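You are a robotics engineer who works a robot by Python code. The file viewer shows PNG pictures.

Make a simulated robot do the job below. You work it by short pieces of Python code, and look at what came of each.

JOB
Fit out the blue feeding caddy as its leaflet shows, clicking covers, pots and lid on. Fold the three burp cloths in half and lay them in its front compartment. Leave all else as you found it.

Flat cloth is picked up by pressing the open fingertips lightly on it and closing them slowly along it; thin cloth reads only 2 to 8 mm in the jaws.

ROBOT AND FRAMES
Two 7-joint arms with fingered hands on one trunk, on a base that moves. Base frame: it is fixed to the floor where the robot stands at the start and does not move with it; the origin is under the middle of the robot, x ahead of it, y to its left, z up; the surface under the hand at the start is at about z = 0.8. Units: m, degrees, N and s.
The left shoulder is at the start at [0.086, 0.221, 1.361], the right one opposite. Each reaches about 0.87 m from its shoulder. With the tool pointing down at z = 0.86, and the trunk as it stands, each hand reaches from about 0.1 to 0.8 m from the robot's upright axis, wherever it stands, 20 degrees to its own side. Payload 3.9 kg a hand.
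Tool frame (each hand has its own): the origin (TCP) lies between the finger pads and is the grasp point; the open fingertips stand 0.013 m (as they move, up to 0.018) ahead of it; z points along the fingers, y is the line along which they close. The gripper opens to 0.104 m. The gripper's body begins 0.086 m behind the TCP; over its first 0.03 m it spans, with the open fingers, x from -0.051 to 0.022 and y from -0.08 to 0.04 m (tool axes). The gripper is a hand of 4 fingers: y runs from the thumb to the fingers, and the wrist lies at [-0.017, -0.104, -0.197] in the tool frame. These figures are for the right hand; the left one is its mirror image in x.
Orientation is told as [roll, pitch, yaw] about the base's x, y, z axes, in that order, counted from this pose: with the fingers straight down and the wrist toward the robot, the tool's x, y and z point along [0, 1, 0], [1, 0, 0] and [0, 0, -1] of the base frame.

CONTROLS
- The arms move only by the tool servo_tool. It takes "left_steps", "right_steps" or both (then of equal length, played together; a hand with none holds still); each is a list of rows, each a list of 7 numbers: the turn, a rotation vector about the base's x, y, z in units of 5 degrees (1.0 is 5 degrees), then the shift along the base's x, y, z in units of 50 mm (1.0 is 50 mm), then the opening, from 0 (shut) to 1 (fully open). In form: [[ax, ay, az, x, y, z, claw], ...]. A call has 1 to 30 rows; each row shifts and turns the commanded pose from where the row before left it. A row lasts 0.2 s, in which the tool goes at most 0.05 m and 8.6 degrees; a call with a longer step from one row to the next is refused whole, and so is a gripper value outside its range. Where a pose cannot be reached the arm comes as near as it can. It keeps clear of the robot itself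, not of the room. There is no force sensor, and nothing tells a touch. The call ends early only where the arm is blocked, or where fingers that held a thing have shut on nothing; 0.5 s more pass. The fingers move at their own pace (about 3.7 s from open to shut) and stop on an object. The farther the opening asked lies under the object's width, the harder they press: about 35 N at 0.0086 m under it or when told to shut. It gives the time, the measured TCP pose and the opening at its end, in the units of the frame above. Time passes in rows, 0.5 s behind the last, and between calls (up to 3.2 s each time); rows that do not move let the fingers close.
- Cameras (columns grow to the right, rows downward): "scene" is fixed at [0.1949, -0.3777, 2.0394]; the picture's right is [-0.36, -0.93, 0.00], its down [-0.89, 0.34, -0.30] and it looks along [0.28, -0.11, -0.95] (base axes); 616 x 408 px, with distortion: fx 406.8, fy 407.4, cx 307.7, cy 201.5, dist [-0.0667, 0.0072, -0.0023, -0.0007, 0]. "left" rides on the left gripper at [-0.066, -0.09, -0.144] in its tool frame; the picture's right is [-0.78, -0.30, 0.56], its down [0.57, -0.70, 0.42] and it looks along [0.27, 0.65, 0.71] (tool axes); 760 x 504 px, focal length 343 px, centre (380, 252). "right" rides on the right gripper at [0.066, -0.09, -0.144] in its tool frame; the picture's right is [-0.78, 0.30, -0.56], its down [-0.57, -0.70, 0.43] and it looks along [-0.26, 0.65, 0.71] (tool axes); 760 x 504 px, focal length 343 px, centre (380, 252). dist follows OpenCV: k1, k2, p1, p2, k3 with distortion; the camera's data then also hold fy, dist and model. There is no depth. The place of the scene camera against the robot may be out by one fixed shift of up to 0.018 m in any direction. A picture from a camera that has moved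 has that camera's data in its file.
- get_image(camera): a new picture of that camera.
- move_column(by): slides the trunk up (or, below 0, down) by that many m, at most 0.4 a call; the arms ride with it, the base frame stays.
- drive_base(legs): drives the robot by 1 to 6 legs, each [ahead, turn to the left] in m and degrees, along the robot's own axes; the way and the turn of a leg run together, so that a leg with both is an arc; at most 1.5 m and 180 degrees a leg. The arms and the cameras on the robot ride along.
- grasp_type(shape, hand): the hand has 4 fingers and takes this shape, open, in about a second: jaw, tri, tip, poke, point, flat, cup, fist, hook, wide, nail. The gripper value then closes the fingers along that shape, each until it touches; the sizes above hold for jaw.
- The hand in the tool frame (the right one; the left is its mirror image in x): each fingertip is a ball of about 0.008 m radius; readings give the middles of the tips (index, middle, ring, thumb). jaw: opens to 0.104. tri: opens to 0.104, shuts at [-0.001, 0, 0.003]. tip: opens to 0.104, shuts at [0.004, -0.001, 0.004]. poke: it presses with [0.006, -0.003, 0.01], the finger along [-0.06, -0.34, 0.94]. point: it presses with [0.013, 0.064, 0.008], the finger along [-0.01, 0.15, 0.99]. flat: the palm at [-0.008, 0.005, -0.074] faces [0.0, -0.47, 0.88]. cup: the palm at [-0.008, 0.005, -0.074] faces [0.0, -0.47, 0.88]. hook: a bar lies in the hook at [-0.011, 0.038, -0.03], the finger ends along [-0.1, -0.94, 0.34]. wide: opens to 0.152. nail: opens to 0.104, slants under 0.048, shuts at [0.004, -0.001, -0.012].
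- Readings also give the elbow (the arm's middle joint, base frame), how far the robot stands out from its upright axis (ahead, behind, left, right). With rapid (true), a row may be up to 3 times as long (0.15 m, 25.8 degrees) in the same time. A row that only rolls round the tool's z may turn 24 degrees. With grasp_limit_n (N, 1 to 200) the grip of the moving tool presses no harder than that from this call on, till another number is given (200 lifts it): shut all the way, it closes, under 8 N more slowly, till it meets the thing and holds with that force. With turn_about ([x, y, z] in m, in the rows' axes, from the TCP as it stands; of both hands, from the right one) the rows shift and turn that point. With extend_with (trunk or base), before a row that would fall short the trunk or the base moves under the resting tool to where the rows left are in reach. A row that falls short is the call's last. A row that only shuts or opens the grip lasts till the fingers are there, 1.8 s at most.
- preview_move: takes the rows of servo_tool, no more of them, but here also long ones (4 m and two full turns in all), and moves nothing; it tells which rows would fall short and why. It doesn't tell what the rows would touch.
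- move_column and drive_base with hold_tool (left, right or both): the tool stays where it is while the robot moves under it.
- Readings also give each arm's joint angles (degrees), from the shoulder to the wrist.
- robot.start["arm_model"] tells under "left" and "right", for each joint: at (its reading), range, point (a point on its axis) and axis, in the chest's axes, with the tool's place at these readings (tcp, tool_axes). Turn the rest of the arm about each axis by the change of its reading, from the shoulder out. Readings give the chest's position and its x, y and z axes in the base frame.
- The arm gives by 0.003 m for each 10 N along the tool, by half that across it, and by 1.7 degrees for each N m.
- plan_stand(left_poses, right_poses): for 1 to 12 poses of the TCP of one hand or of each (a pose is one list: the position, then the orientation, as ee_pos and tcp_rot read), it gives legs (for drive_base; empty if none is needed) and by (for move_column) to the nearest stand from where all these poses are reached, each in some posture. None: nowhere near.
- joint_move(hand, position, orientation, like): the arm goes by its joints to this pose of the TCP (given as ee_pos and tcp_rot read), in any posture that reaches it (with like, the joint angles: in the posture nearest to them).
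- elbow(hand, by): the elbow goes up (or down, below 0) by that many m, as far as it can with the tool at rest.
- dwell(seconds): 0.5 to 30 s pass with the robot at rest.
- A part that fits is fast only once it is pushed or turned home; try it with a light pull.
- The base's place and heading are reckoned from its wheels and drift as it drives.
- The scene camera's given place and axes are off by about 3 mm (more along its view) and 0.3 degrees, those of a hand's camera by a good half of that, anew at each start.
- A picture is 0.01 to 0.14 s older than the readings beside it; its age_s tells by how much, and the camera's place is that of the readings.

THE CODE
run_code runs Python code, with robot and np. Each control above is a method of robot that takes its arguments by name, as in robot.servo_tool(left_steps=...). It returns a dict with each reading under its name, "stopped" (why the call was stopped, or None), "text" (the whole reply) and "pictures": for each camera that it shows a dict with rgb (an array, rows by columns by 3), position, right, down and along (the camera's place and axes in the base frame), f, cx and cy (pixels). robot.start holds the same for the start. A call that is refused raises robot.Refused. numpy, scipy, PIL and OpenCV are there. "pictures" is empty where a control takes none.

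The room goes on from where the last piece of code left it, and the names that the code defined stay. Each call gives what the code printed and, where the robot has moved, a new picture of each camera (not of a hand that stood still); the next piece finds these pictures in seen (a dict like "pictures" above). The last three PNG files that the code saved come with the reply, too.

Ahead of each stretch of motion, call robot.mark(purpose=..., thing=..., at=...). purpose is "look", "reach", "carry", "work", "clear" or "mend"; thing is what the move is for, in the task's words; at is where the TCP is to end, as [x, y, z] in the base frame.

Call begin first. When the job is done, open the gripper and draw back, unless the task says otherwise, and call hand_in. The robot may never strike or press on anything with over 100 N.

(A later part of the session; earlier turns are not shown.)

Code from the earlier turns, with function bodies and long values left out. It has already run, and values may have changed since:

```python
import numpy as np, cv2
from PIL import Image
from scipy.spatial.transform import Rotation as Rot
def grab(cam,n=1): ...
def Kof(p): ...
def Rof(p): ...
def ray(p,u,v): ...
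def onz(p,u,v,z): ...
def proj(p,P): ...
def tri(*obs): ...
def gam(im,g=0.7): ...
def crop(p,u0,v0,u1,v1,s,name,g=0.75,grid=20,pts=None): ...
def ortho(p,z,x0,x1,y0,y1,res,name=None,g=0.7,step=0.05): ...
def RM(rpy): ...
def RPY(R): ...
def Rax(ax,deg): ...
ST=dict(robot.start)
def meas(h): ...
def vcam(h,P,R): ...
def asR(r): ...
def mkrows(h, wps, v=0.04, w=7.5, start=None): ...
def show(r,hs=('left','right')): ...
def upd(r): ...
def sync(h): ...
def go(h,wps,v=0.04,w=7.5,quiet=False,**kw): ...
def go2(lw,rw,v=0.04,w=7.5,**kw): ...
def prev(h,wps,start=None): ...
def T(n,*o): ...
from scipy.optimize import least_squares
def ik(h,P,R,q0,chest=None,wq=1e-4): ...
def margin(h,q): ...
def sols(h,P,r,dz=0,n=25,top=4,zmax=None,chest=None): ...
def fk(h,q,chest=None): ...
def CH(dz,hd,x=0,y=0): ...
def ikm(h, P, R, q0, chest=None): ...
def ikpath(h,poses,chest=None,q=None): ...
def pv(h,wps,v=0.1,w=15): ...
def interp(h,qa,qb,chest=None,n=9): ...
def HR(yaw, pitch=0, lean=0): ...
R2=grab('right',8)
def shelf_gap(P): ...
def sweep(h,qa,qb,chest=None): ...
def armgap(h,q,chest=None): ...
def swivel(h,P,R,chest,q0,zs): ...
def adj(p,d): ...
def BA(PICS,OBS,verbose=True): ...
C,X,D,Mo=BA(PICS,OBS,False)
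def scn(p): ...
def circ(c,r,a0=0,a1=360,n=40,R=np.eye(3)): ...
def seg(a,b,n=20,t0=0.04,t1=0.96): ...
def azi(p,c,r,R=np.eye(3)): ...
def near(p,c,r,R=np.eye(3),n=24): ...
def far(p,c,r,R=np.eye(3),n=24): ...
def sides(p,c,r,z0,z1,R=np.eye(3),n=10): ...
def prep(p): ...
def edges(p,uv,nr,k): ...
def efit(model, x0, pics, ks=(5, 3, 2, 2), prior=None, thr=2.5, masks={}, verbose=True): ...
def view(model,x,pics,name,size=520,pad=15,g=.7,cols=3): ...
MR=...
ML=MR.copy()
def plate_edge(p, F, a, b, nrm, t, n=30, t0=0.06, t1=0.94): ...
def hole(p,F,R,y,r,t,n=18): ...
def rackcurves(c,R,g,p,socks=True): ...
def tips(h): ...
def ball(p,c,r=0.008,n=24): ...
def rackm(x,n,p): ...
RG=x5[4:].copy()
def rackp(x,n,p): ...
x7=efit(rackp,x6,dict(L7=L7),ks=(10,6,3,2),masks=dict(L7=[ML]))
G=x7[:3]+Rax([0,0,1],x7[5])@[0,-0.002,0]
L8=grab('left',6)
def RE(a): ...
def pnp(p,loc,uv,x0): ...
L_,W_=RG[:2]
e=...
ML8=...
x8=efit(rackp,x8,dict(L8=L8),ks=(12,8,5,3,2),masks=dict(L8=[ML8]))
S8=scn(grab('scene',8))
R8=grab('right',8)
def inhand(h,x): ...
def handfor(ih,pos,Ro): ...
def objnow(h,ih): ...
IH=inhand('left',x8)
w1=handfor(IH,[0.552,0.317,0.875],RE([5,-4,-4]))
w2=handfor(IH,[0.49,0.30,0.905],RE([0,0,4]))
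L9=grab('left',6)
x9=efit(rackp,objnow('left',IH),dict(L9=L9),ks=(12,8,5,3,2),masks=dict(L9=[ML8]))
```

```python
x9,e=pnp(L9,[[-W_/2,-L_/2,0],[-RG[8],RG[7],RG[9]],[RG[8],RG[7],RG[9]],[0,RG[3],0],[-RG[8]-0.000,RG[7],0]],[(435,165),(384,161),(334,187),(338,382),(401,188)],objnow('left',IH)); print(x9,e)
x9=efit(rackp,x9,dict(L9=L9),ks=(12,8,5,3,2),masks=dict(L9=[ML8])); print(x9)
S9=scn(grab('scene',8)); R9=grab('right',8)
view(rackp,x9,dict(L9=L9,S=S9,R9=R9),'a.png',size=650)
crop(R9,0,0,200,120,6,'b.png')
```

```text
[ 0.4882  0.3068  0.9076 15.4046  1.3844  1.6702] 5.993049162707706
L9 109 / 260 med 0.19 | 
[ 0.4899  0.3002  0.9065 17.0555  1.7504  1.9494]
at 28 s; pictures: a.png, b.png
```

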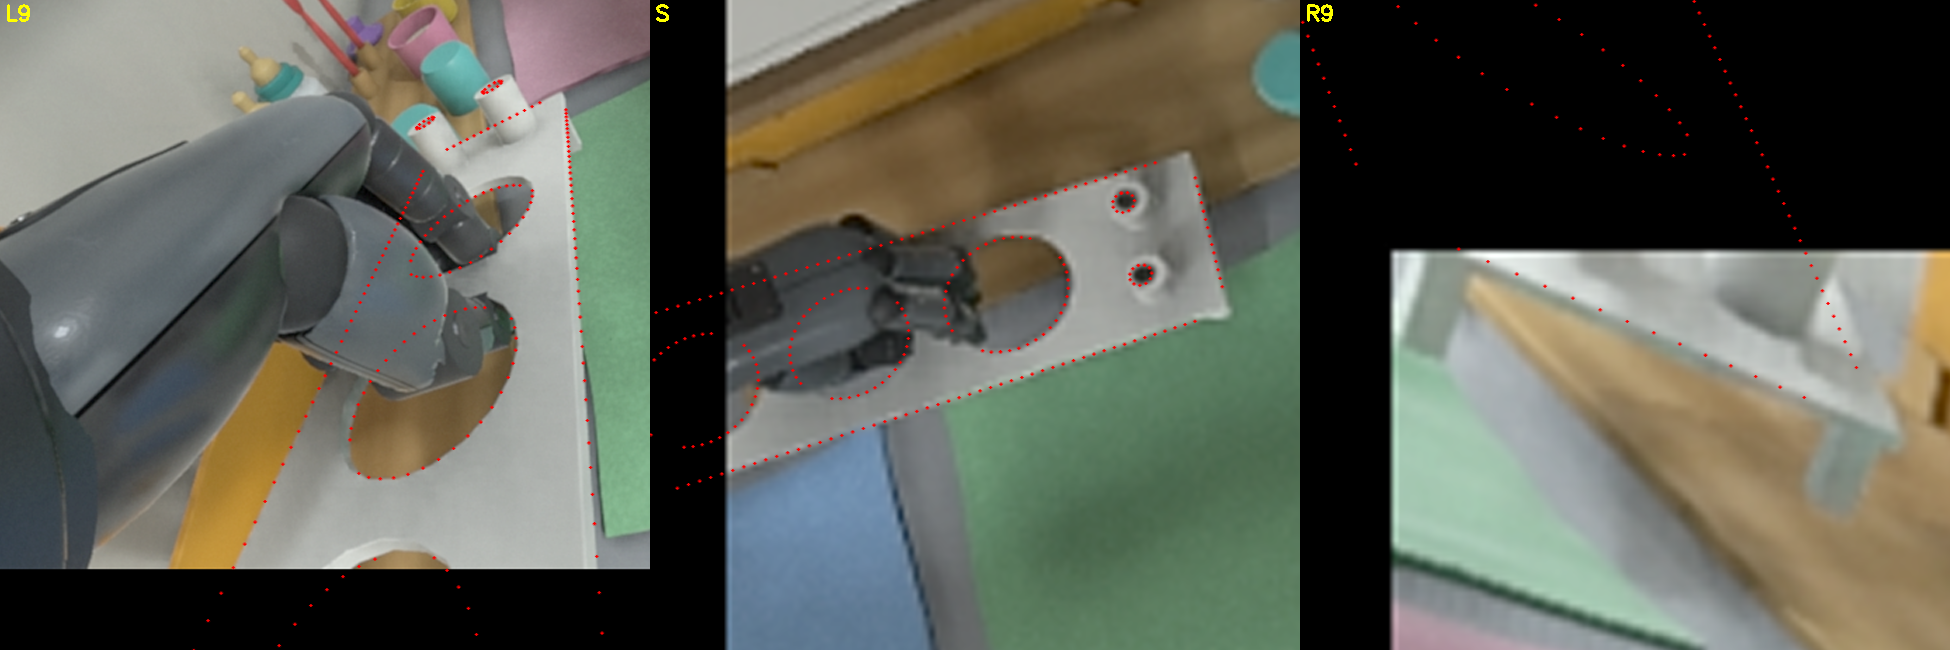

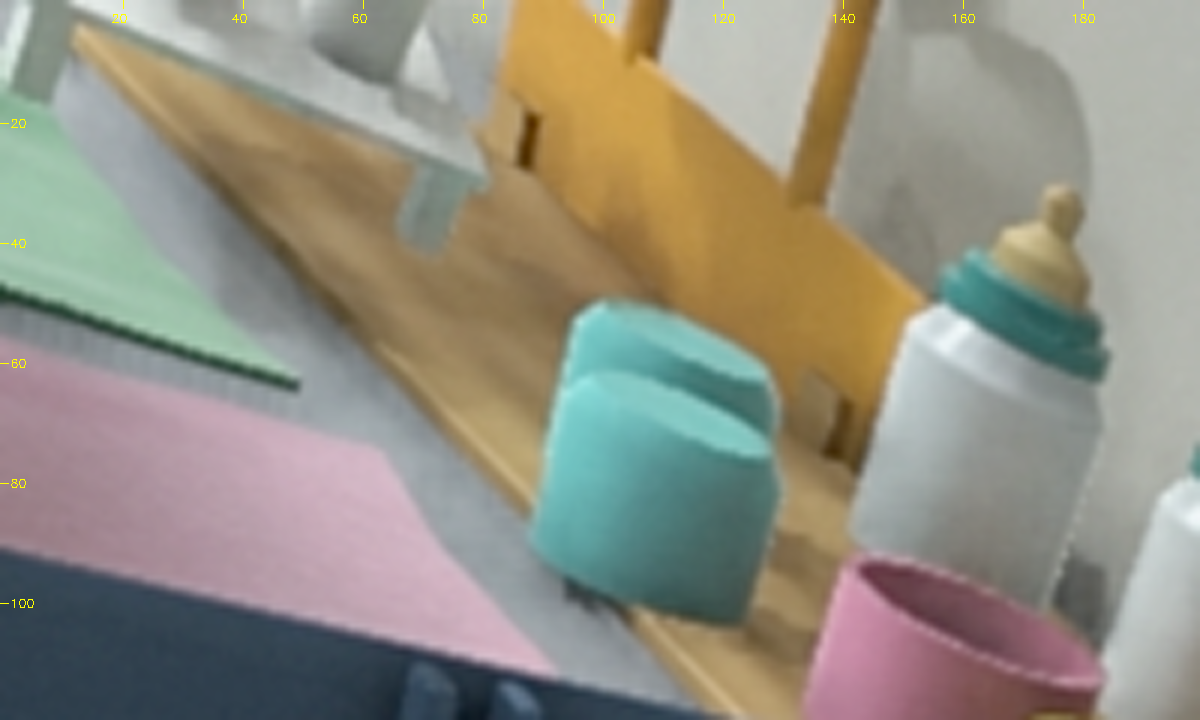

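```python
IH=inhand('left',x9); print(IH[0])
Rz20=Rax([0,0,1],20)
w=handfor(IH,Rz20@[0.45,-0.02,0.95],RE([0,0,22.3])); print(w[0],RPY(w[1]))
ikpath('left',[w],CH(-.12,0))
ikpath('left',[handfor(IH,[0.45,-0.02,0.95],RE([0,0,2.3])),handfor(IH,[0.487,-0.345,0.93],RE([0,0,2.3])),handfor(IH,[0.487,-0.345,0.84],RE([0,0,2.3]))],CH(-.12,-20))
pv('left',[(*w,None)],v=.04,w=7)
```

```text
[ 0.0012  0.004  -0.0229]
[0.4287 0.1278 0.9279] [ -9.8921 -23.6744 -53.3268]
   [0.429 0.128 0.928] [-10. -24. -53.] err 0.000 m9 [ -8.  63. -17. 135.  82. -36. -22.] elb [0.07 0.48 1.09] wr [0.37 0.3  1.06]
   [ 0.447 -0.027  0.928] [-10. -24. -73.] err 0.000 m9 [ -8.  63. -17. 135.  82. -36. -22.] elb [0.22 0.43 1.09] wr [0.45 0.15 1.06]
   [ 0.484 -0.352  0.908] [-10. -24. -73.] err 0.000 m34 [ 33.  11. -45.  89.  41. -41.   0.] elb [0.32 0.14 1.01] wr [ 0.48 -0.17  1.04]
   [ 0.484 -0.352  0.818] [-10. -24. -73.] err 0.000 m34 [ 34.  11. -53.  76.  48. -27.  -6.] elb [0.32 0.14 1.01] wr [ 0.48 -0.17  0.95]
every row is in reach
left fingertips at the last pose, as now bent (base frame): [[0.426, 0.119, 0.929], [0.44, 0.131, 0.928], [0.444, 0.175, 0.979], [0.427, 0.13, 0.928]]
at 28 s; pictures: scene
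```

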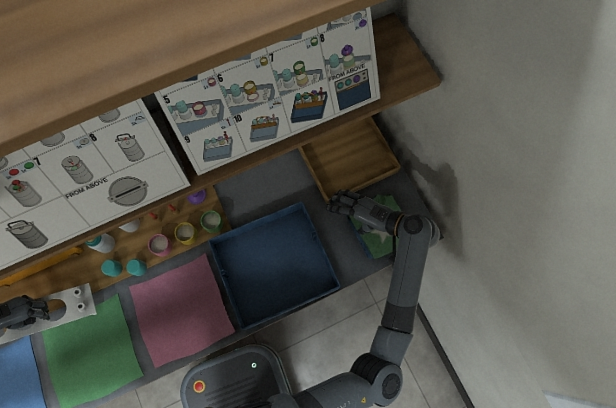

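```python
robot.mark(purpose='carry',thing='rack',at=[0.484,-0.352,0.82])
go('left',[(*w,None)],v=.03,w=5)
r=upd(robot.drive_base(legs=[[0,-20]],hold_tool='right')); sync('left'); show(r)
L10=grab('left',6); R10=grab('right',8); S10=scn(grab('scene',8))
x10=efit(rackp,objnow('left',IH),dict(L=L10),ks=(12,8,5,3,2),masks=dict(L=[ML8])); print(x10)
view(rackp,x10,dict(L=L10,S=S10,R=R10),'a.png',size=650)
```

```text
left pos [0.4279 0.1279 0.9282] rot [-9.8, -23.6, -53.2] open 0.0019 err [-0.8  0.1  0.3] angerr [ 0.1 -0.   0.2] 
   q [1.3, 79.3, -29.4, 136.2, 87.8, -20.2, -19.1] elb [0.1001, 0.5041, 1.1651]
  stopped None t 29.8 chest [0.0004, 0.0003, 1.2326] base [0.0011, -0.0038, -0.2]
left pos [ 0.4458 -0.0284  0.9277] rot [-10.2, -23.6, -73.5] open 0.0019 err [0. 0. 0.] angerr [0. 0. 0.] 
   q [1.4, 79.1, -29.4, 135.8, 89.1, -20.5, -20.2] elb [0.2689, 0.438, 1.1661]
right pos [ 0.4367 -0.5819  0.9495] rot [8.0, -27.9, 32.9] open 0.1037 err [-3.3 -1.9 -0.5] angerr [-0.1  0.1 -0.1] 
   q [25.7, 49.6, 4.0, 64.6, 106.3, -80.4, -66.4] elb [0.0481, -0.48, 1.086]
  stopped None t 33.7 chest [0.0001, -0.0, 1.2341] base [0.0018, 0.0015, -20.1]
L 102 / 260 med 0.24 | 
[ 0.4493 -0.022   0.95    2.3231 -0.3264  1.8543]
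at 34 s; pictures: scene, right, left, a.png
```

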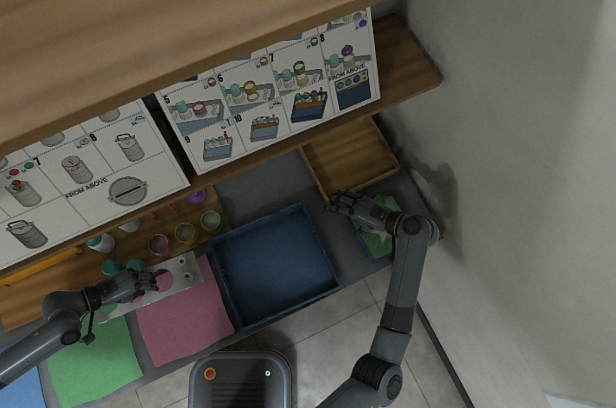

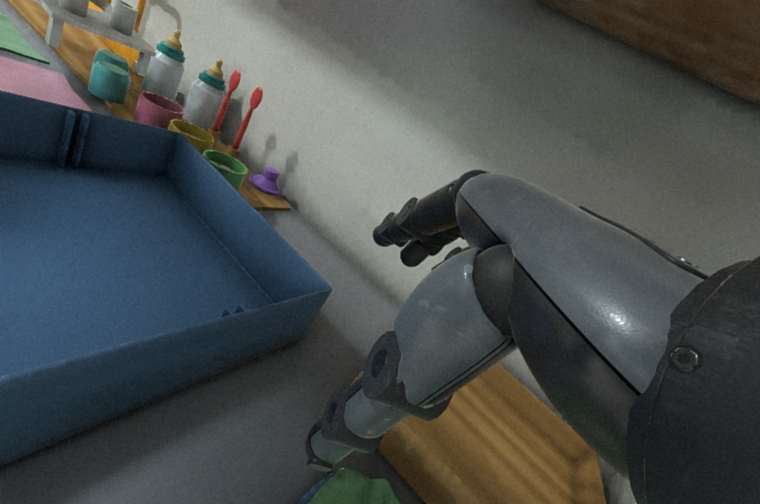

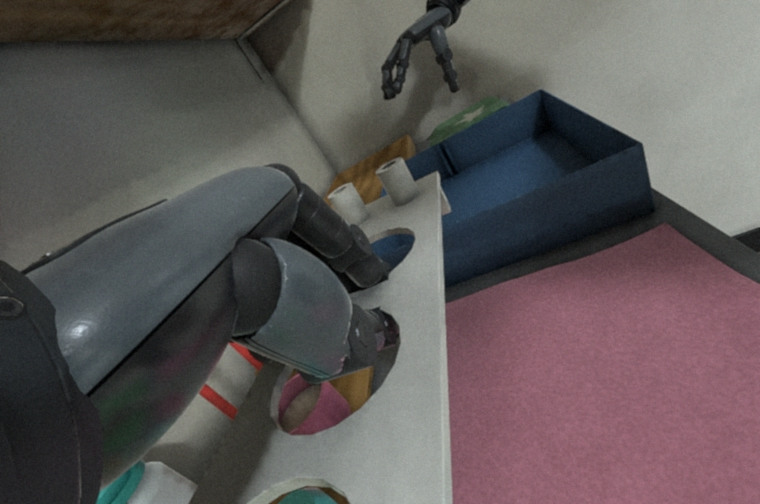

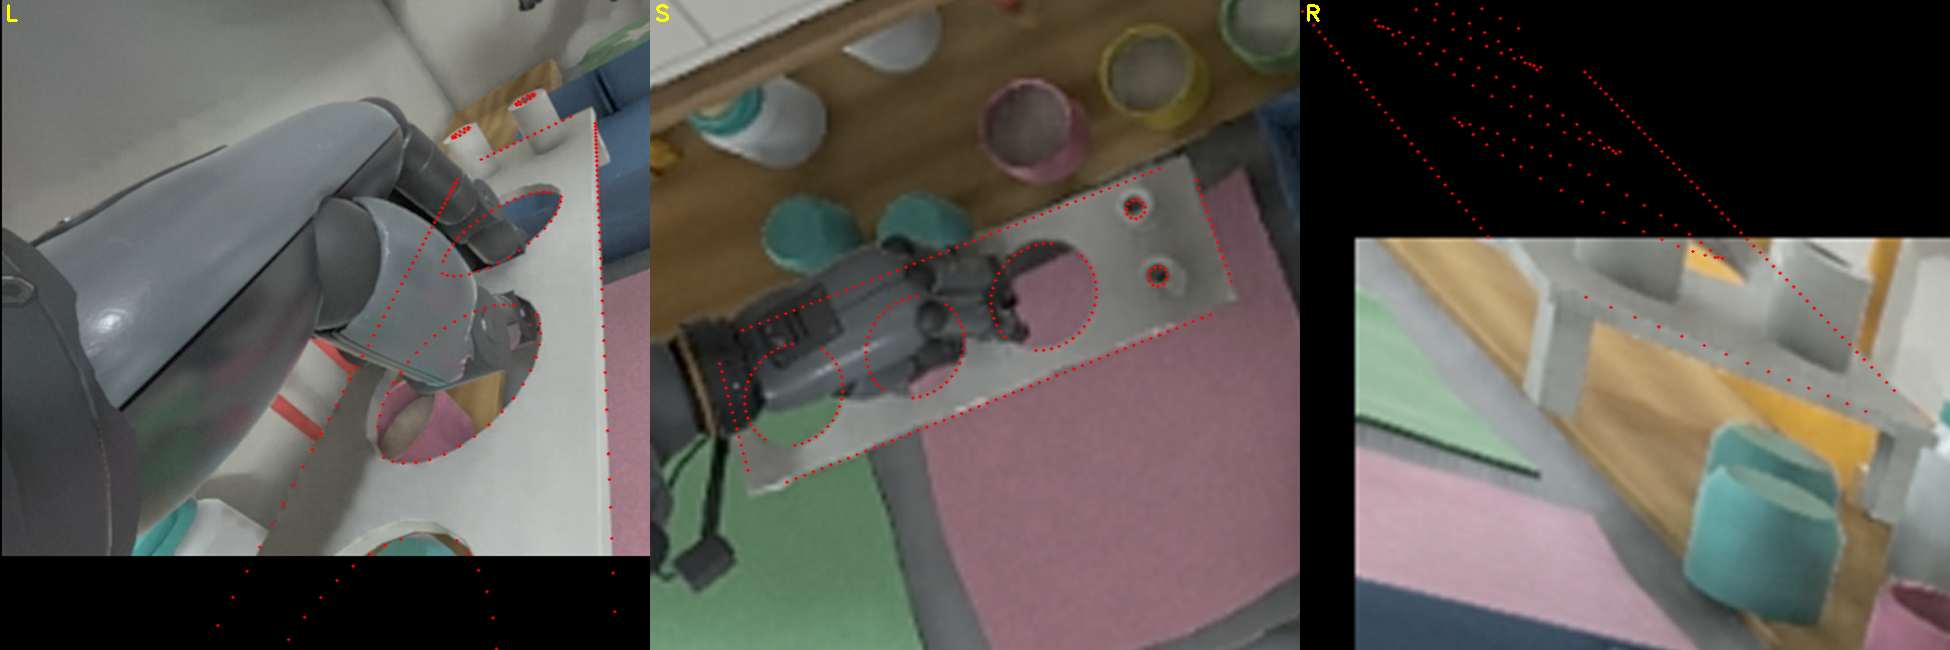

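```python
def caddycurves(x,p,bottom=True):
    c=np.array([x[0],x[1],0]);R=Rax([0,0,1],x[2]); A,Bq,zt,zb=x[3:7]; F=lambda a,b,z:c+R@[a,b,z]
    d=R.T@(p['position']-c); cs=[]
    for (a0,b0,a1,b1,nx,ny) in((-1,-1,-1,1,-1,0),(1,-1,1,1,1,0),(-1,-1,1,-1,0,-1),(-1,1,1,1,0,1)):
        face=d[0]*nx+d[1]*ny>(A/2 if nx else Bq/2)
        if face:
            if bottom: cs.append(seg(F(a0*A/2,b0*Bq/2,zb),F(a1*A/2,b1*Bq/2,zb),30))
            cs.append(seg(F(a0*A/2-nx*.0015,b0*Bq/2-ny*.0015,zt),F(a1*A/2-nx*.0015,b1*Bq/2-ny*.0015,zt),15))
        else: cs.append(seg(F(a0*A/2,b0*Bq/2,zt),F(a1*A/2,b1*Bq/2,zt),40))
    return cs
xc=[0.4055,-0.3515,2.3,0.266,0.293,0.874,0.804]
PC={k:C[k] for k in('S','R0','R1','R2','L2','L3')}
MK=dict(R0=[MR],R1=[MR],R2=[MR],L2=[ML],L3=[ML])
xc=efit(lambda x,n,p:caddycurves(x,p),xc,PC,ks=(5,3,2,2),masks=MK,thr=1.5); print(xc)
view(lambda x,n,p:caddycurves(x,p),xc,PC,'a.png',size=640,g=.55)
```

```text
Traceback (most recent call last):
  File "code39", line 15, in <module>
    xc=efit(lambda x,n,p:caddycurves(x,p),xc,PC,ks=(5,3,2,2),masks=MK,thr=1.5); print(xc)
  File "code24", line 57, in efit
    s=least_squares(f,x,loss='cauchy',f_scale=0.7,x_scale='jac'); x=s.x
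  File "code24", line 54, in f
    p=pics[nme]; r.append(w*((proj(p,np.vstack(model(x,nme,p)))-E)*N).sum(1))
                              ~~~~~~~~~~~~~~~~~~~~~~~~~~~~~~~~~^~
ValueError: operands could not be broadcast together with shapes (170,2) (165,2)
at 34 s; pictures: none, as the robot has not moved
```

```python
def caddycurves(x,p,bottom=True):
    c=np.array([x[0],x[1],0]);R=Rax([0,0,1],x[2]); A,Bq,zt,zb=x[3:7]; F=lambda a,b,z:c+R@[a,b,z]
    d=R.T@(p['position']-c); cs=[]
    for (a0,b0,a1,b1,nx,ny) in((-1,-1,-1,1,-1,0),(1,-1,1,1,1,0),(-1,-1,1,-1,0,-1),(-1,1,1,1,0,1)):
        face=d[0]*nx+d[1]*ny>(A/2 if nx else Bq/2)
        o=.0015 if face else 0
        cs.append(seg(F(a0*A/2-nx*o,b0*Bq/2-ny*o,zt),F(a1*A/2-nx*o,b1*Bq/2-ny*o,zt),30))
        if bottom:
            z=zb if face else zt
            cs.append(seg(F(a0*A/2,b0*Bq/2,z),F(a1*A/2,b1*Bq/2,z),25))
    return cs
xc=efit(lambda x,n,p:caddycurves(x,p),xc,PC,ks=(5,3,2,2),masks=MK,thr=1.5); print(xc)
view(lambda x,n,p:caddycurves(x,p),xc,PC,'a.png',size=640,g=.55)
```

```text
S 188 / 220 med 0.49 | R0 98 / 220 med 0.27 | R1 68 / 220 med 0.51 | R2 113 / 220 med 0.28 | L2 175 / 220 med 0.50 | L3 32 / 220 med 0.24 | 
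[ 0.4079 -0.3514  2.3269  0.269   0.2947  0.872   0.8029]
at 34 s; pictures: a.png
```

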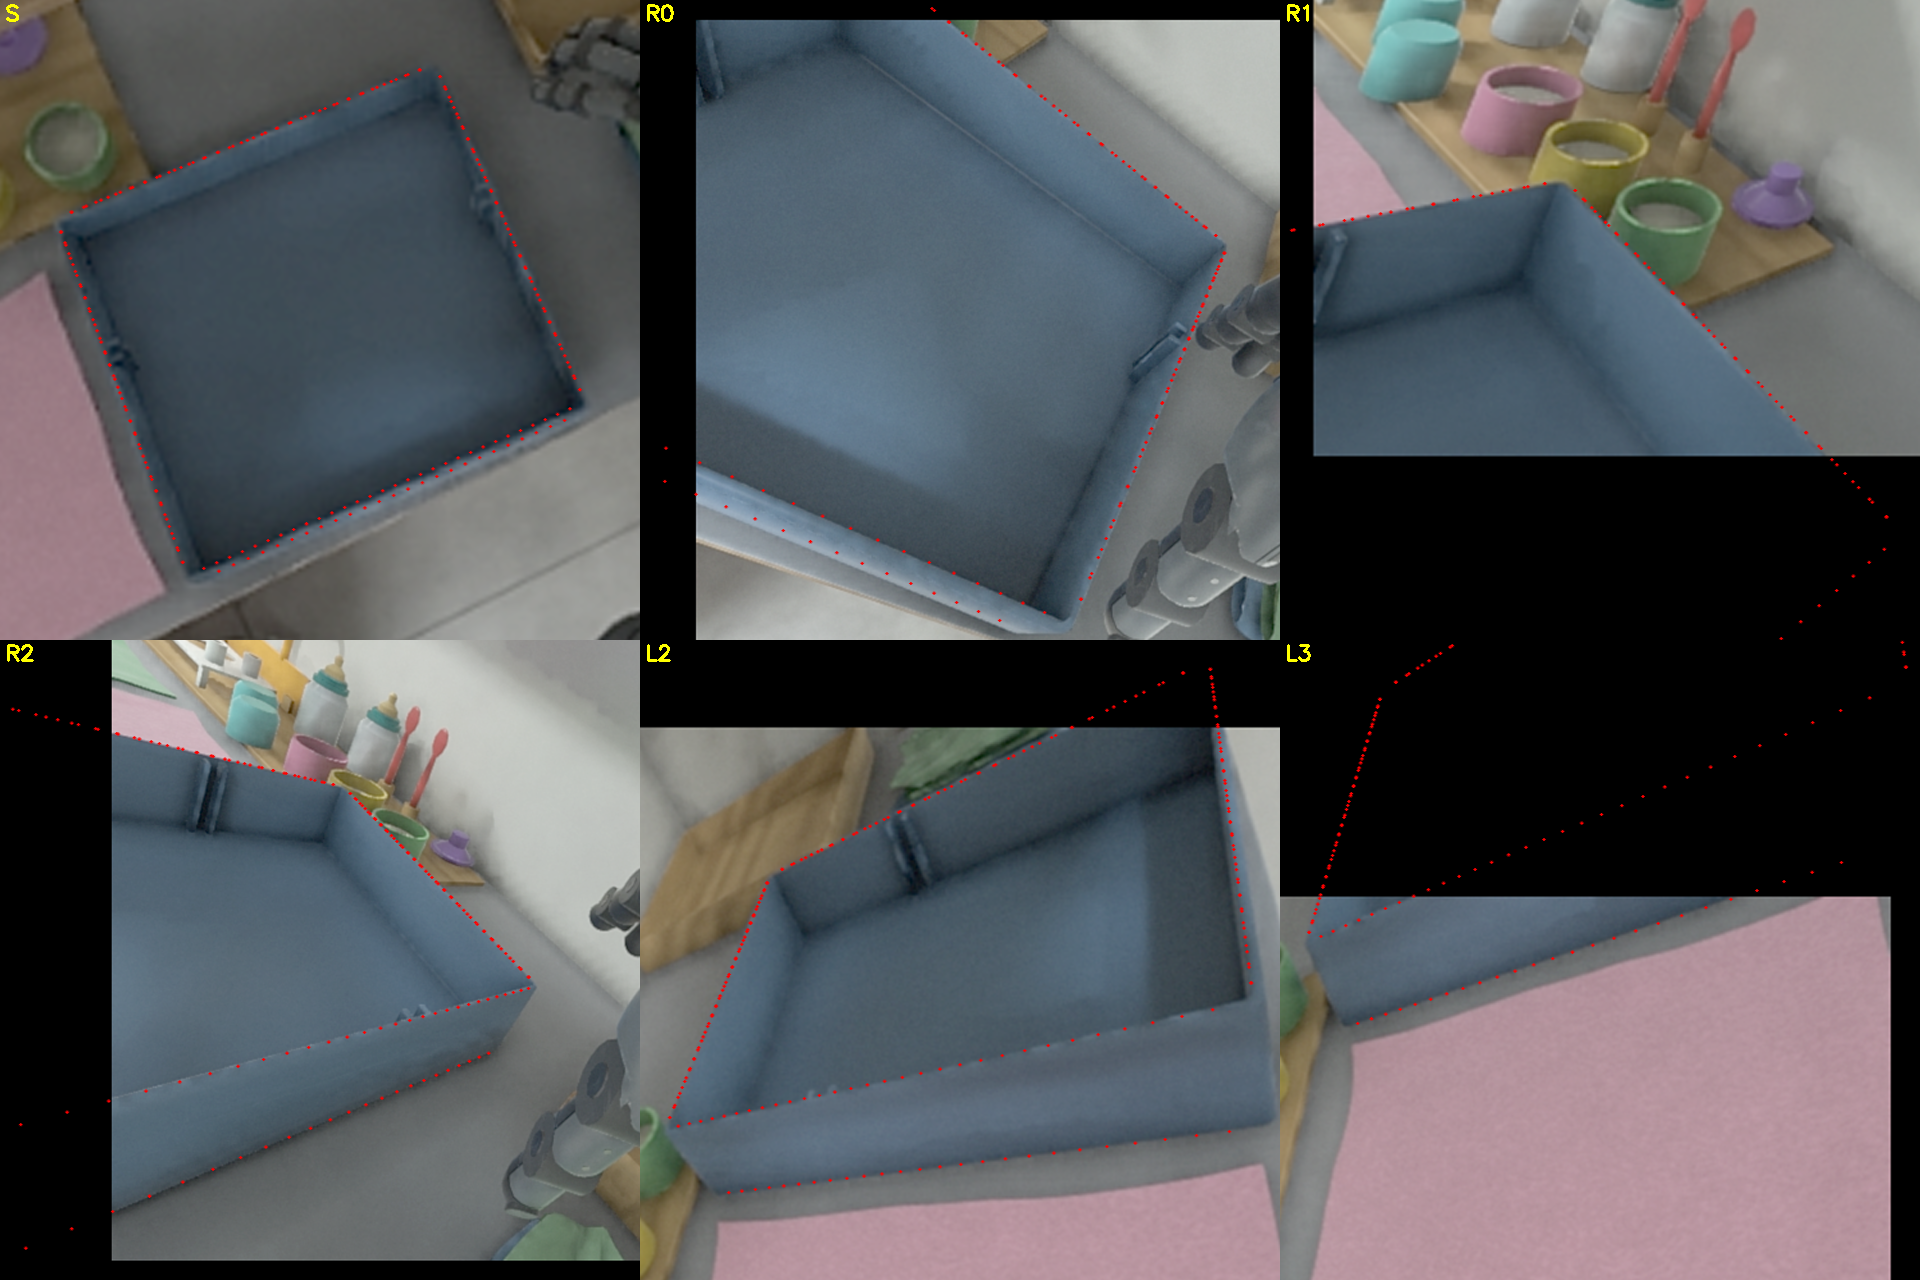

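```python
def caddycurves(x,p,bottom=True):
    c=np.array([x[0],x[1],0]);R=Rax([0,0,1],x[2]); A,Bq,zt,zb,t=x[3:8]; F=lambda a,b,z:c+R@[a,b,z]
    d=R.T@(p['position']-c); cs=[]
    for (a0,b0,a1,b1,nx,ny) in((-1,-1,-1,1,-1,0),(1,-1,1,1,1,0),(-1,-1,1,-1,0,-1),(-1,1,1,1,0,1)):
        face=d[0]*nx+d[1]*ny>(A/2 if nx else Bq/2)
        o=t if face else 0
        cs.append(seg(F(a0*A/2-nx*o,b0*Bq/2-ny*o,zt),F(a1*A/2-nx*o,b1*Bq/2-ny*o,zt),30))
        if bottom:
            z=zb if face else zt
            cs.append(seg(F(a0*A/2,b0*Bq/2,z),F(a1*A/2,b1*Bq/2,z),25))
    return cs
xc=efit(lambda x,n,p:caddycurves(x,p),[0.406,-0.3514,2.33,0.273,0.2947,0.873,0.803,0.004],PC,ks=(4,3,2,2),masks=MK,thr=1.5); print(xc)
def CF(a,b,z): return np.array([xc[0],xc[1],0])+Rax([0,0,1],xc[2])@[a,b,z]
def plane(p,F,us,vs,res=0.0002,g=.55,step=0.01):
    U,V=np.meshgrid(np.arange(us[0],us[1],res*np.sign(us[1]-us[0])),np.arange(vs[0],vs[1],res*np.sign(vs[1]-vs[0])))
    o=F(0,0); P=o+U.reshape(-1,1)*(F(1,0)-o)+V.reshape(-1,1)*(F(0,1)-o); uv=proj(p,P).astype(np.float32)
    im=cv2.remap(gam(p['rgb'],g),uv[:,0].reshape(U.shape),uv[:,1].reshape(U.shape),cv2.INTER_CUBIC)
    for u in np.arange(np.ceil(min(us)/step)*step,max(us),step):
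        i=int(round(abs(u-us[0])/res)); cv2.putText(im,'%.0f'%(u*1000),(i-12,12),0,.4,(255,255,0),1)
        for v in np.arange(np.ceil(min(vs)/step)*step,max(vs),step):
            j=int(round(abs(v-vs[0])/res)); cv2.drawMarker(im,(i,j),(255,255,0),0,3,1); cv2.putText(im,'%.0f'%(v*1000),(2,j+4),0,.4,(255,255,0),1)
    return im
hb=xc[4]/2-0.004-0.008
ims=[plane(C['R2'],lambda u,v:CF(u,hb,v),(0,0.145),(0.885,0.795)),plane(C['L2'],lambda u,v:CF(u,-hb,v),(0,0.145),(0.885,0.795))]
ims2=[plane(C['R0'],lambda u,v:CF(v,u,0.868),(-0.01,-0.155),(0.08,-0.01)),plane(C['S'],lambda u,v:CF(v,u,0.868),(0.155,0.01),(0.08,-0.01))]
h=min(i.shape[0] for i in ims+ims2);w_=min(i.shape[1] for i in ims+ims2)
Image.fromarray(np.vstack([np.hstack([i[:h,:w_] for i in ims]),np.hstack([i[:h,:w_] for i in ims2])])).save('a.png')
```

```text
S 175 / 220 med 0.25 | R0 121 / 220 med 0.25 | R1 66 / 220 med 0.50 | R2 126 / 220 med 0.50 | L2 184 / 220 med 0.25 | L3 31 / 220 med 0.00 | 
[ 0.4067 -0.3513  2.5141  0.272   0.2963  0.8717  0.8037  0.0035]
at 34 s; pictures: a.png
```

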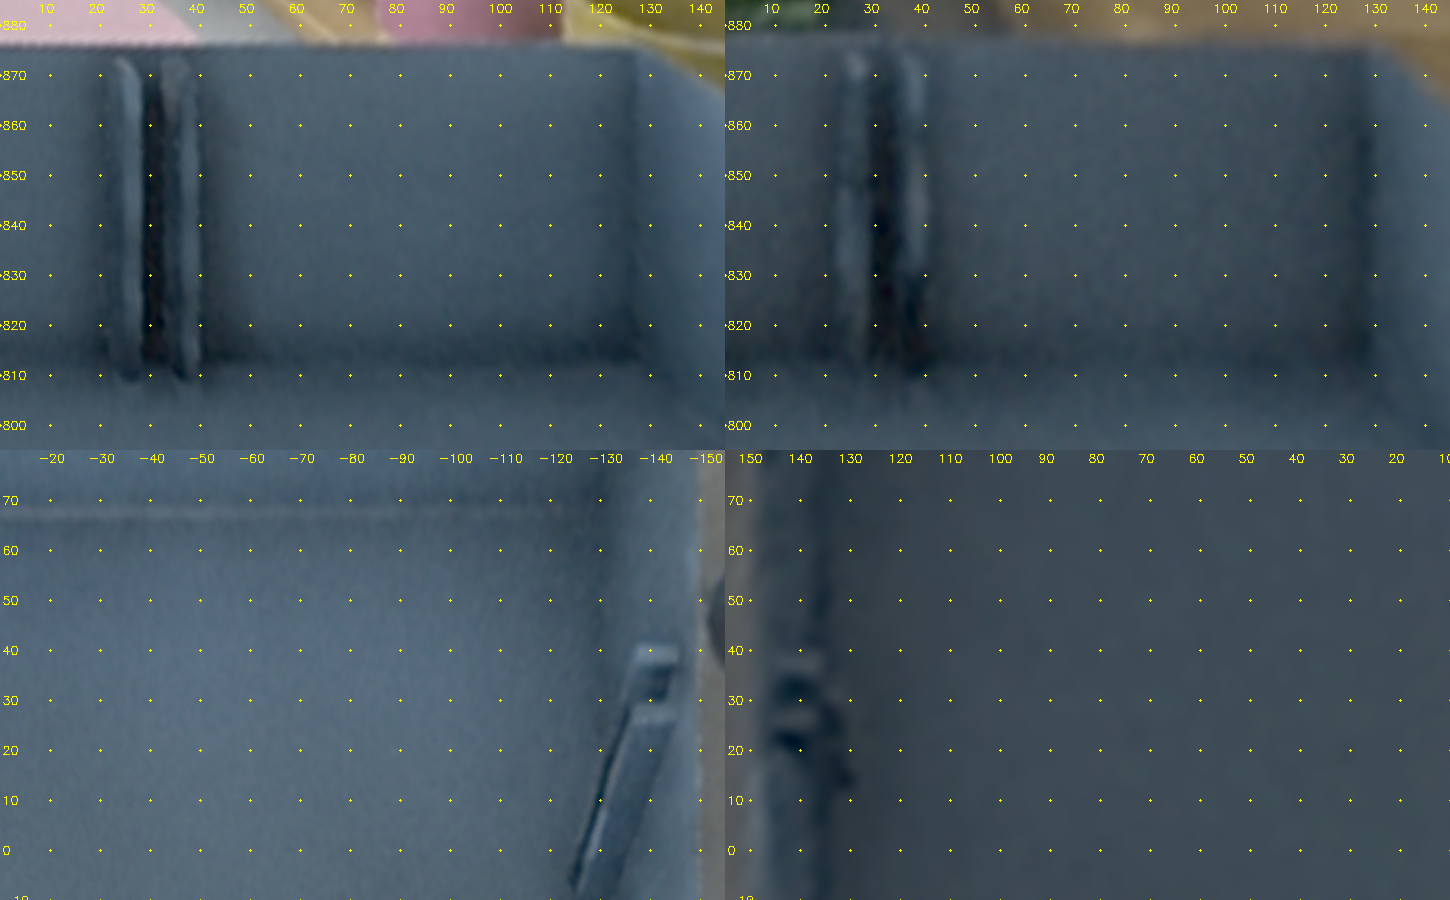

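```python
IH=inhand('left',x10)
RT=CF(0.0863,0,0); print(RT)
robot.mark(purpose='carry',thing='rack',at=[0.489,-0.355,0.82])
w1=handfor(IH,[0.485,-0.30,0.945],RE([0,0,xc[2]])); w2=handfor(IH,np.r_[RT[:2],0.920],RE([0,0,xc[2]]))
go('left',[(*w1,None,10),(*w2,None,3)])
L11=grab('left',6); R11=grab('right',10); S11=scn(grab('scene',10))
x11=efit(rackp,objnow('left',IH),dict(L=L11),ks=(8,5,3,2),masks=dict(L=[ML8])); print(x11)
view(lambda x,n,p:rackp(x,n,p)+caddycurves(xc,p,False),x11,dict(L=L11,S=S11,R=R11),'a.png',size=650)
crop(R11,30,30,350,340,4,'b.png',g=.6)
```

```text
[ 0.4929 -0.3475  0.    ]
left pos [ 0.4894 -0.3546  0.8981] rot [-11.2, -25.4, -72.4] open 0.0021 err [0.  0.3 0.1] angerr [0.3 0.1 0. ] 
   q [37.8, 17.1, -52.8, 87.3, 44.7, -31.6, 6.4] elb [0.3479, 0.152, 1.0229]
  stopped None t 36.9 chest [0.0001, 0.0003, 1.2341] base [0.0018, 0.0015, -20.1]
L 103 / 260 med 0.22 | 
[ 0.4929 -0.3474  0.9203  2.5454 -0.1095  2.2456]
at 37 s; pictures: scene, left, a.png, b.png
```

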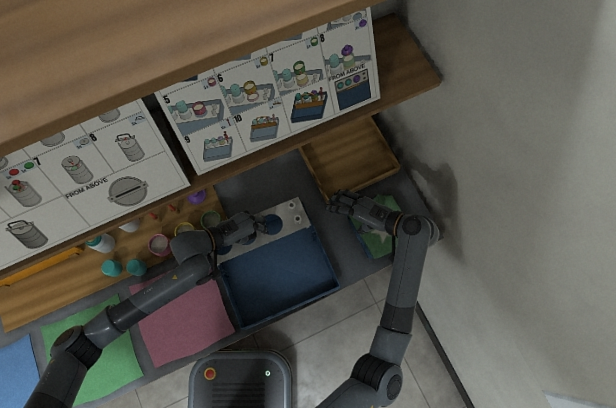

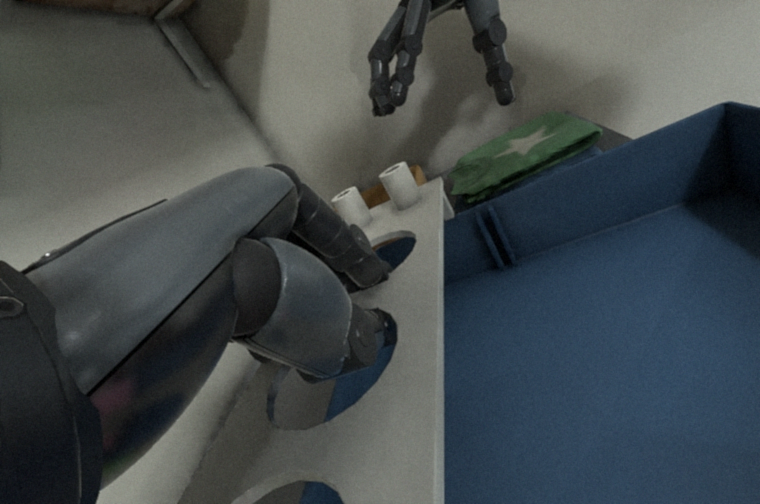

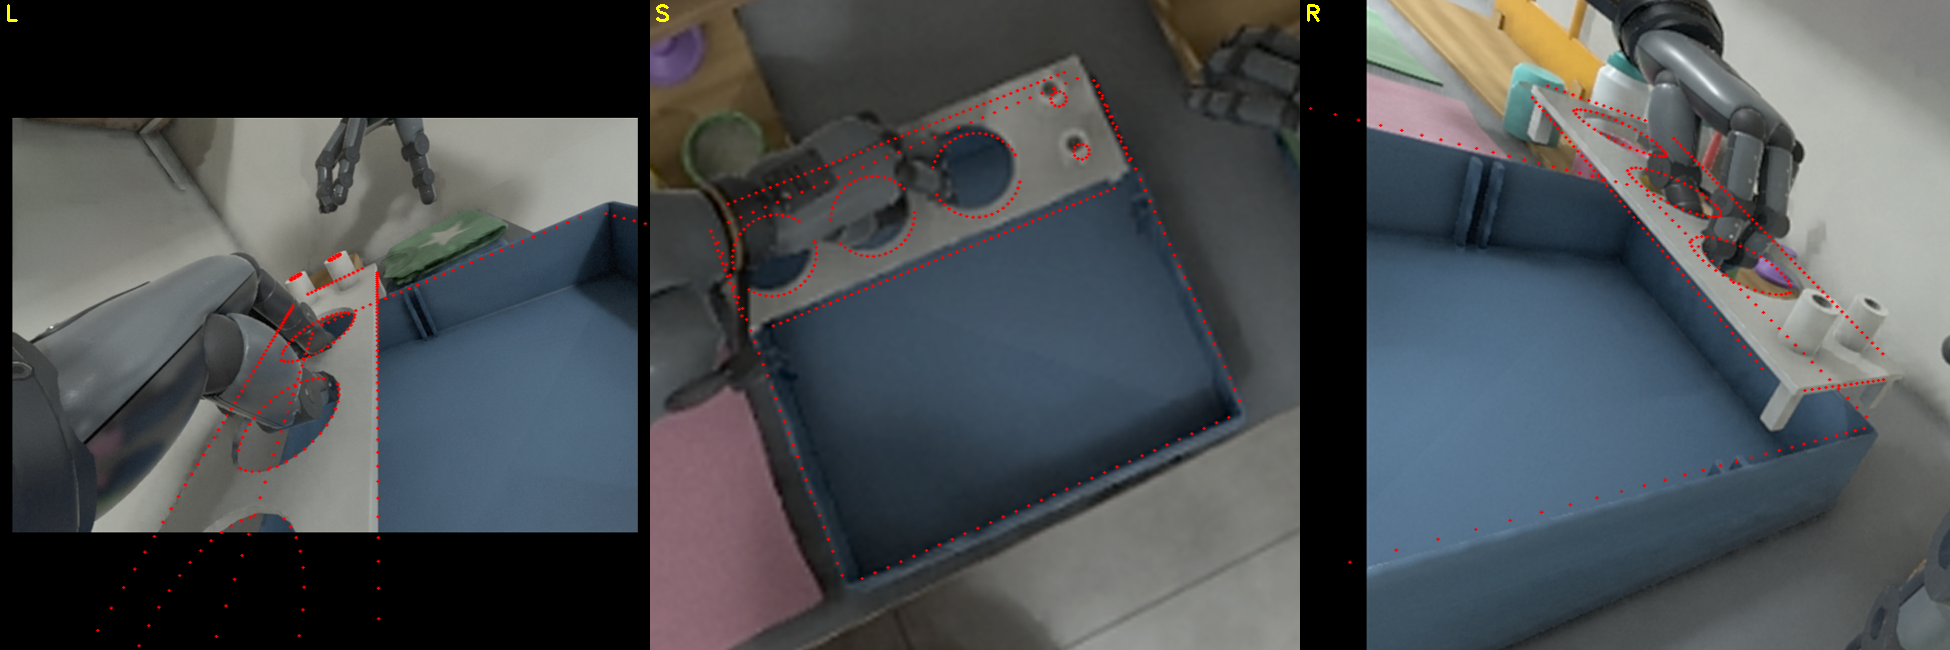

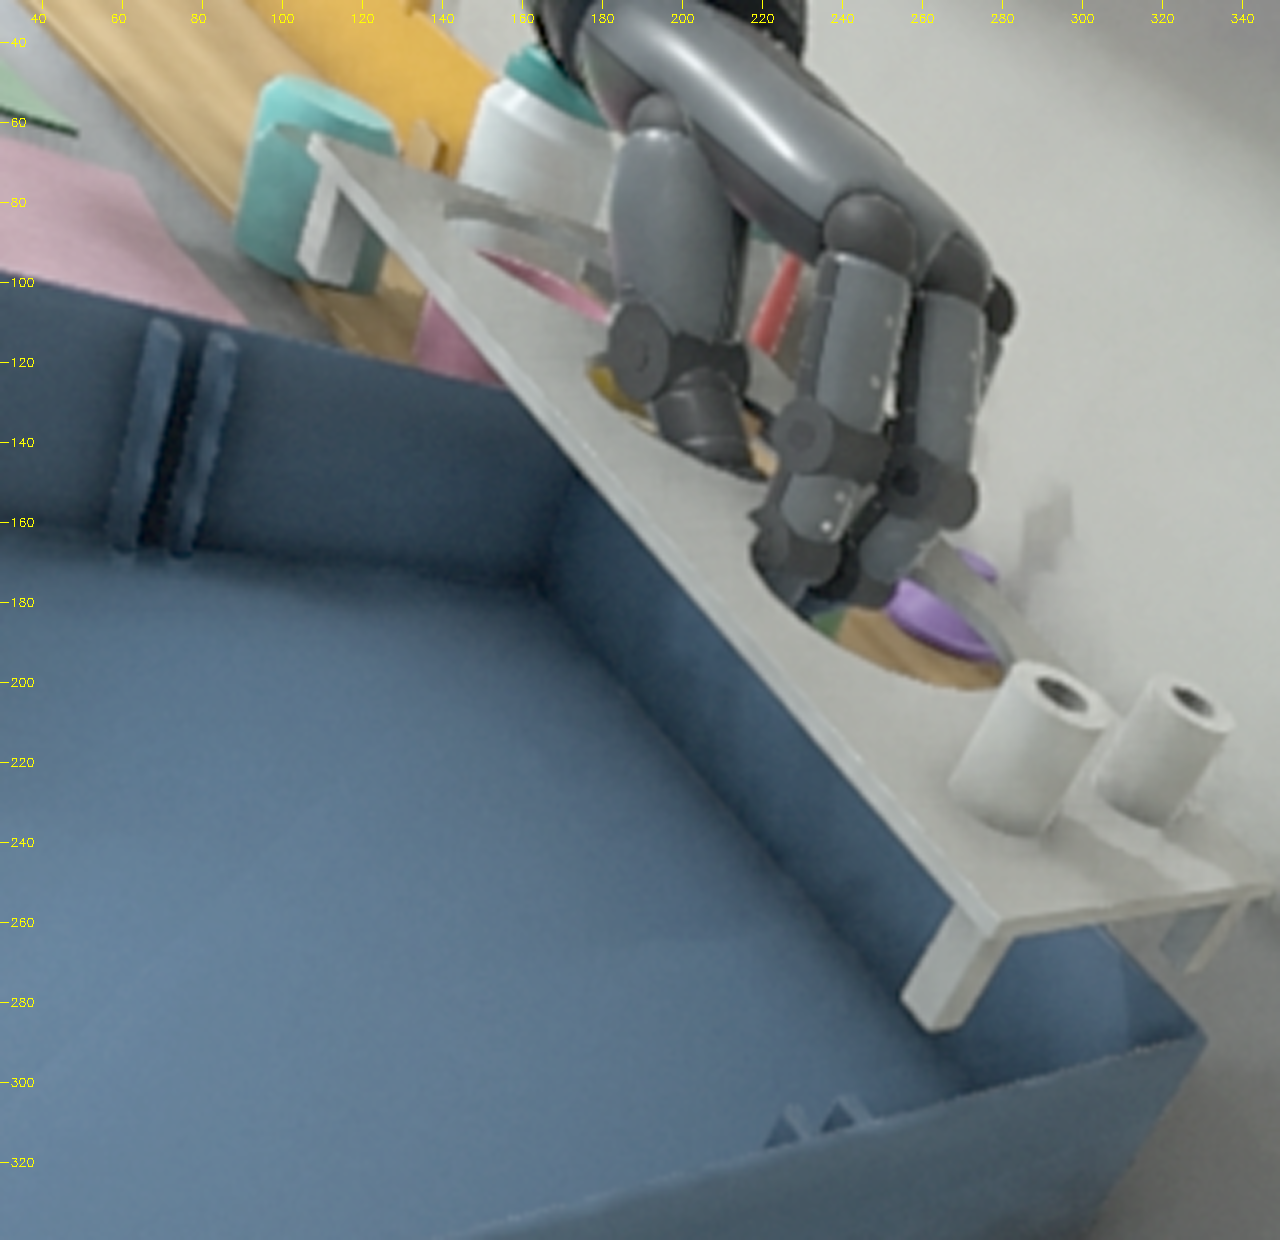

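```python
def regcam(p,curves,masks=[],ks=(6,4,3,2),prior=(.004,.004,.004,.4,.4,.4),d0=None,pts=None,thr=1.5):
    d=np.zeros(6) if d0 is None else np.array(d0,float); prep(p)
    for k in ks:
        q=adj(p,d); cs=curves(q); P3=np.vstack(cs); N=[]
        for c in cs:
            uv=proj(q,c); t=np.gradient(uv,axis=0); t/=np.linalg.norm(t,axis=1)[:,None]+1e-9; N.append(np.stack([-t[:,1],t[:,0]],1))
        N=np.vstack(N); U=proj(q,P3); off,m=edges(p,U,N,k); w=np.clip((m-thr)/thr,0,1)
        for pl in masks: w*=np.array([cv2.pointPolygonTest(np.float32(pl),tuple(map(float,u)),True)<-2 for u in U])
        E=U+off[:,None]*N
        def f(d):
            q=adj(p,d); r=[w*((proj(q,P3)-E)*N).sum(1),d/np.array(prior)*0.7]
            if pts is not None: r.append(2*(proj(q,pts[0])-pts[1]).ravel())
            return np.concatenate(r)
        d=least_squares(f,d,loss='cauchy',f_scale=0.7,x_scale='jac').x
    print('reg',(d[:3]*1000).round(1),d[3:].round(2),'n',int((w>.5).sum()))
    return d
def rails(p):
    cs=[]
    for s in(-1,1):
        b=s*(xc[4]/2-0.0035-0.008)
        for a in(0.0285,0.0355): cs.append(seg(CF(a,b,0.815),CF(a,b,0.86),10))
    return cs
# track the R2 features into R10
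def track(p0,p1,uv,w=15):
    g0=cv2.cvtColor(gam(p0['rgb']),cv2.COLOR_RGB2GRAY).astype(np.float32); g1=cv2.cvtColor(gam(p1['rgb']),cv2.COLOR_RGB2GRAY).astype(np.float32); o=[]
    for u,v in uv:
        t=cv2.getRectSubPix(g0,(w,w),(float(u),float(v))); s=cv2.getRectSubPix(g1,(w+12,w+12),(float(u),float(v)))
        t=cv2.resize(t,None,fx=5,fy=5,interpolation=cv2.INTER_CUBIC); s=cv2.resize(s,None,fx=5,fy=5,interpolation=cv2.INTER_CUBIC)
        m=cv2.matchTemplate(s,t,cv2.TM_CCOEFF_NORMED); _,mx,_,l=cv2.minMaxLoc(m); o.append((u+l[0]/5-6,v+l[1]/5-6,mx))
    return np.array(o)
nm=['pBL','gBR','cBL','cBR','board','teatR','sp1','sp2','knob']
uv2=proj(C['R2'],[X[n] for n in nm]); tk=track(R2,R10,uv2); print(np.c_[tk[:,:2]-uv2,tk[:,2]].round(2).tolist())
ok=tk[:,2]>0.8
dR=regcam(R10,lambda q:caddycurves(xc,q)+rails(q)[2:],[MR],pts=(np.array([X[n] for n in nm])[ok],tk[ok,:2]))
R11c=adj(R11,dR); print(R10['position']-R11['position'])
def rackleg(x,n,p):
    c=x[:3];R=RE(x[3:6]); g=RG.copy(); g[0]=x[6]; g[1]=x[7]; g[[2,3,4,7]]+=x[8]
    cs=rackcurves(c,R,g,p,True); F=lambda a,b,z=0:c+R@[a,b,z]
    if n=='R': cs=cs[4:5]+cs[6:7]+cs[8:]+[seg(F(-g[1]/2,g[0]/2,-.006),F(-g[1]/2,g[0]/2,-.03),8)]
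    return cs
x0=np.r_[x11[:3]+[0.005,0.003,0],x11[3:],0.2846,0.0904,0]
MS=np.array([(170,232),(215,222),(232,207),(256,213),(268,224),(262,232),(245,240),(222,250),(215,275),(170,285)])
xs_=efit(rackleg,x0,dict(S=S11,R=R11c),ks=(6,4,3,2,2),masks=dict(S=[MS]),thr=1.5,prior=np.array([.01,.01,.01,2,2,2,.002,.001,.002])); print(xs_)
view(lambda x,n,p:rackleg(x,n,p)+caddycurves(xc,p,False),xs_,dict(S=S11,R=R11c),'a.png',size=950,g=.6)
```

```text
[[-2.4, -2.4, 0.95], [-1.0, -1.4, 0.99], [-0.6, -1.4, 0.98], [0.4, -0.4, 0.93], [0.0, -1.2, 0.95], [-0.2, -1.8, 0.97], [-0.2, -1.2, 0.98], [0.0, -1.4, 0.99], [2.0, -0.4, 0.95]]
reg [1.4 1.5 2.3] [0.01 0.2  0.45] n 135
[-0.0001 -0.0002 -0.0002]
S 155 / 260 med 0.03 | R 116 / 128 med 0.03 | 
[ 0.4997 -0.3462  0.9192  2.4538 -0.9219  2.8377  0.2796  0.0909  0.0017]
at 37 s; pictures: a.png
```

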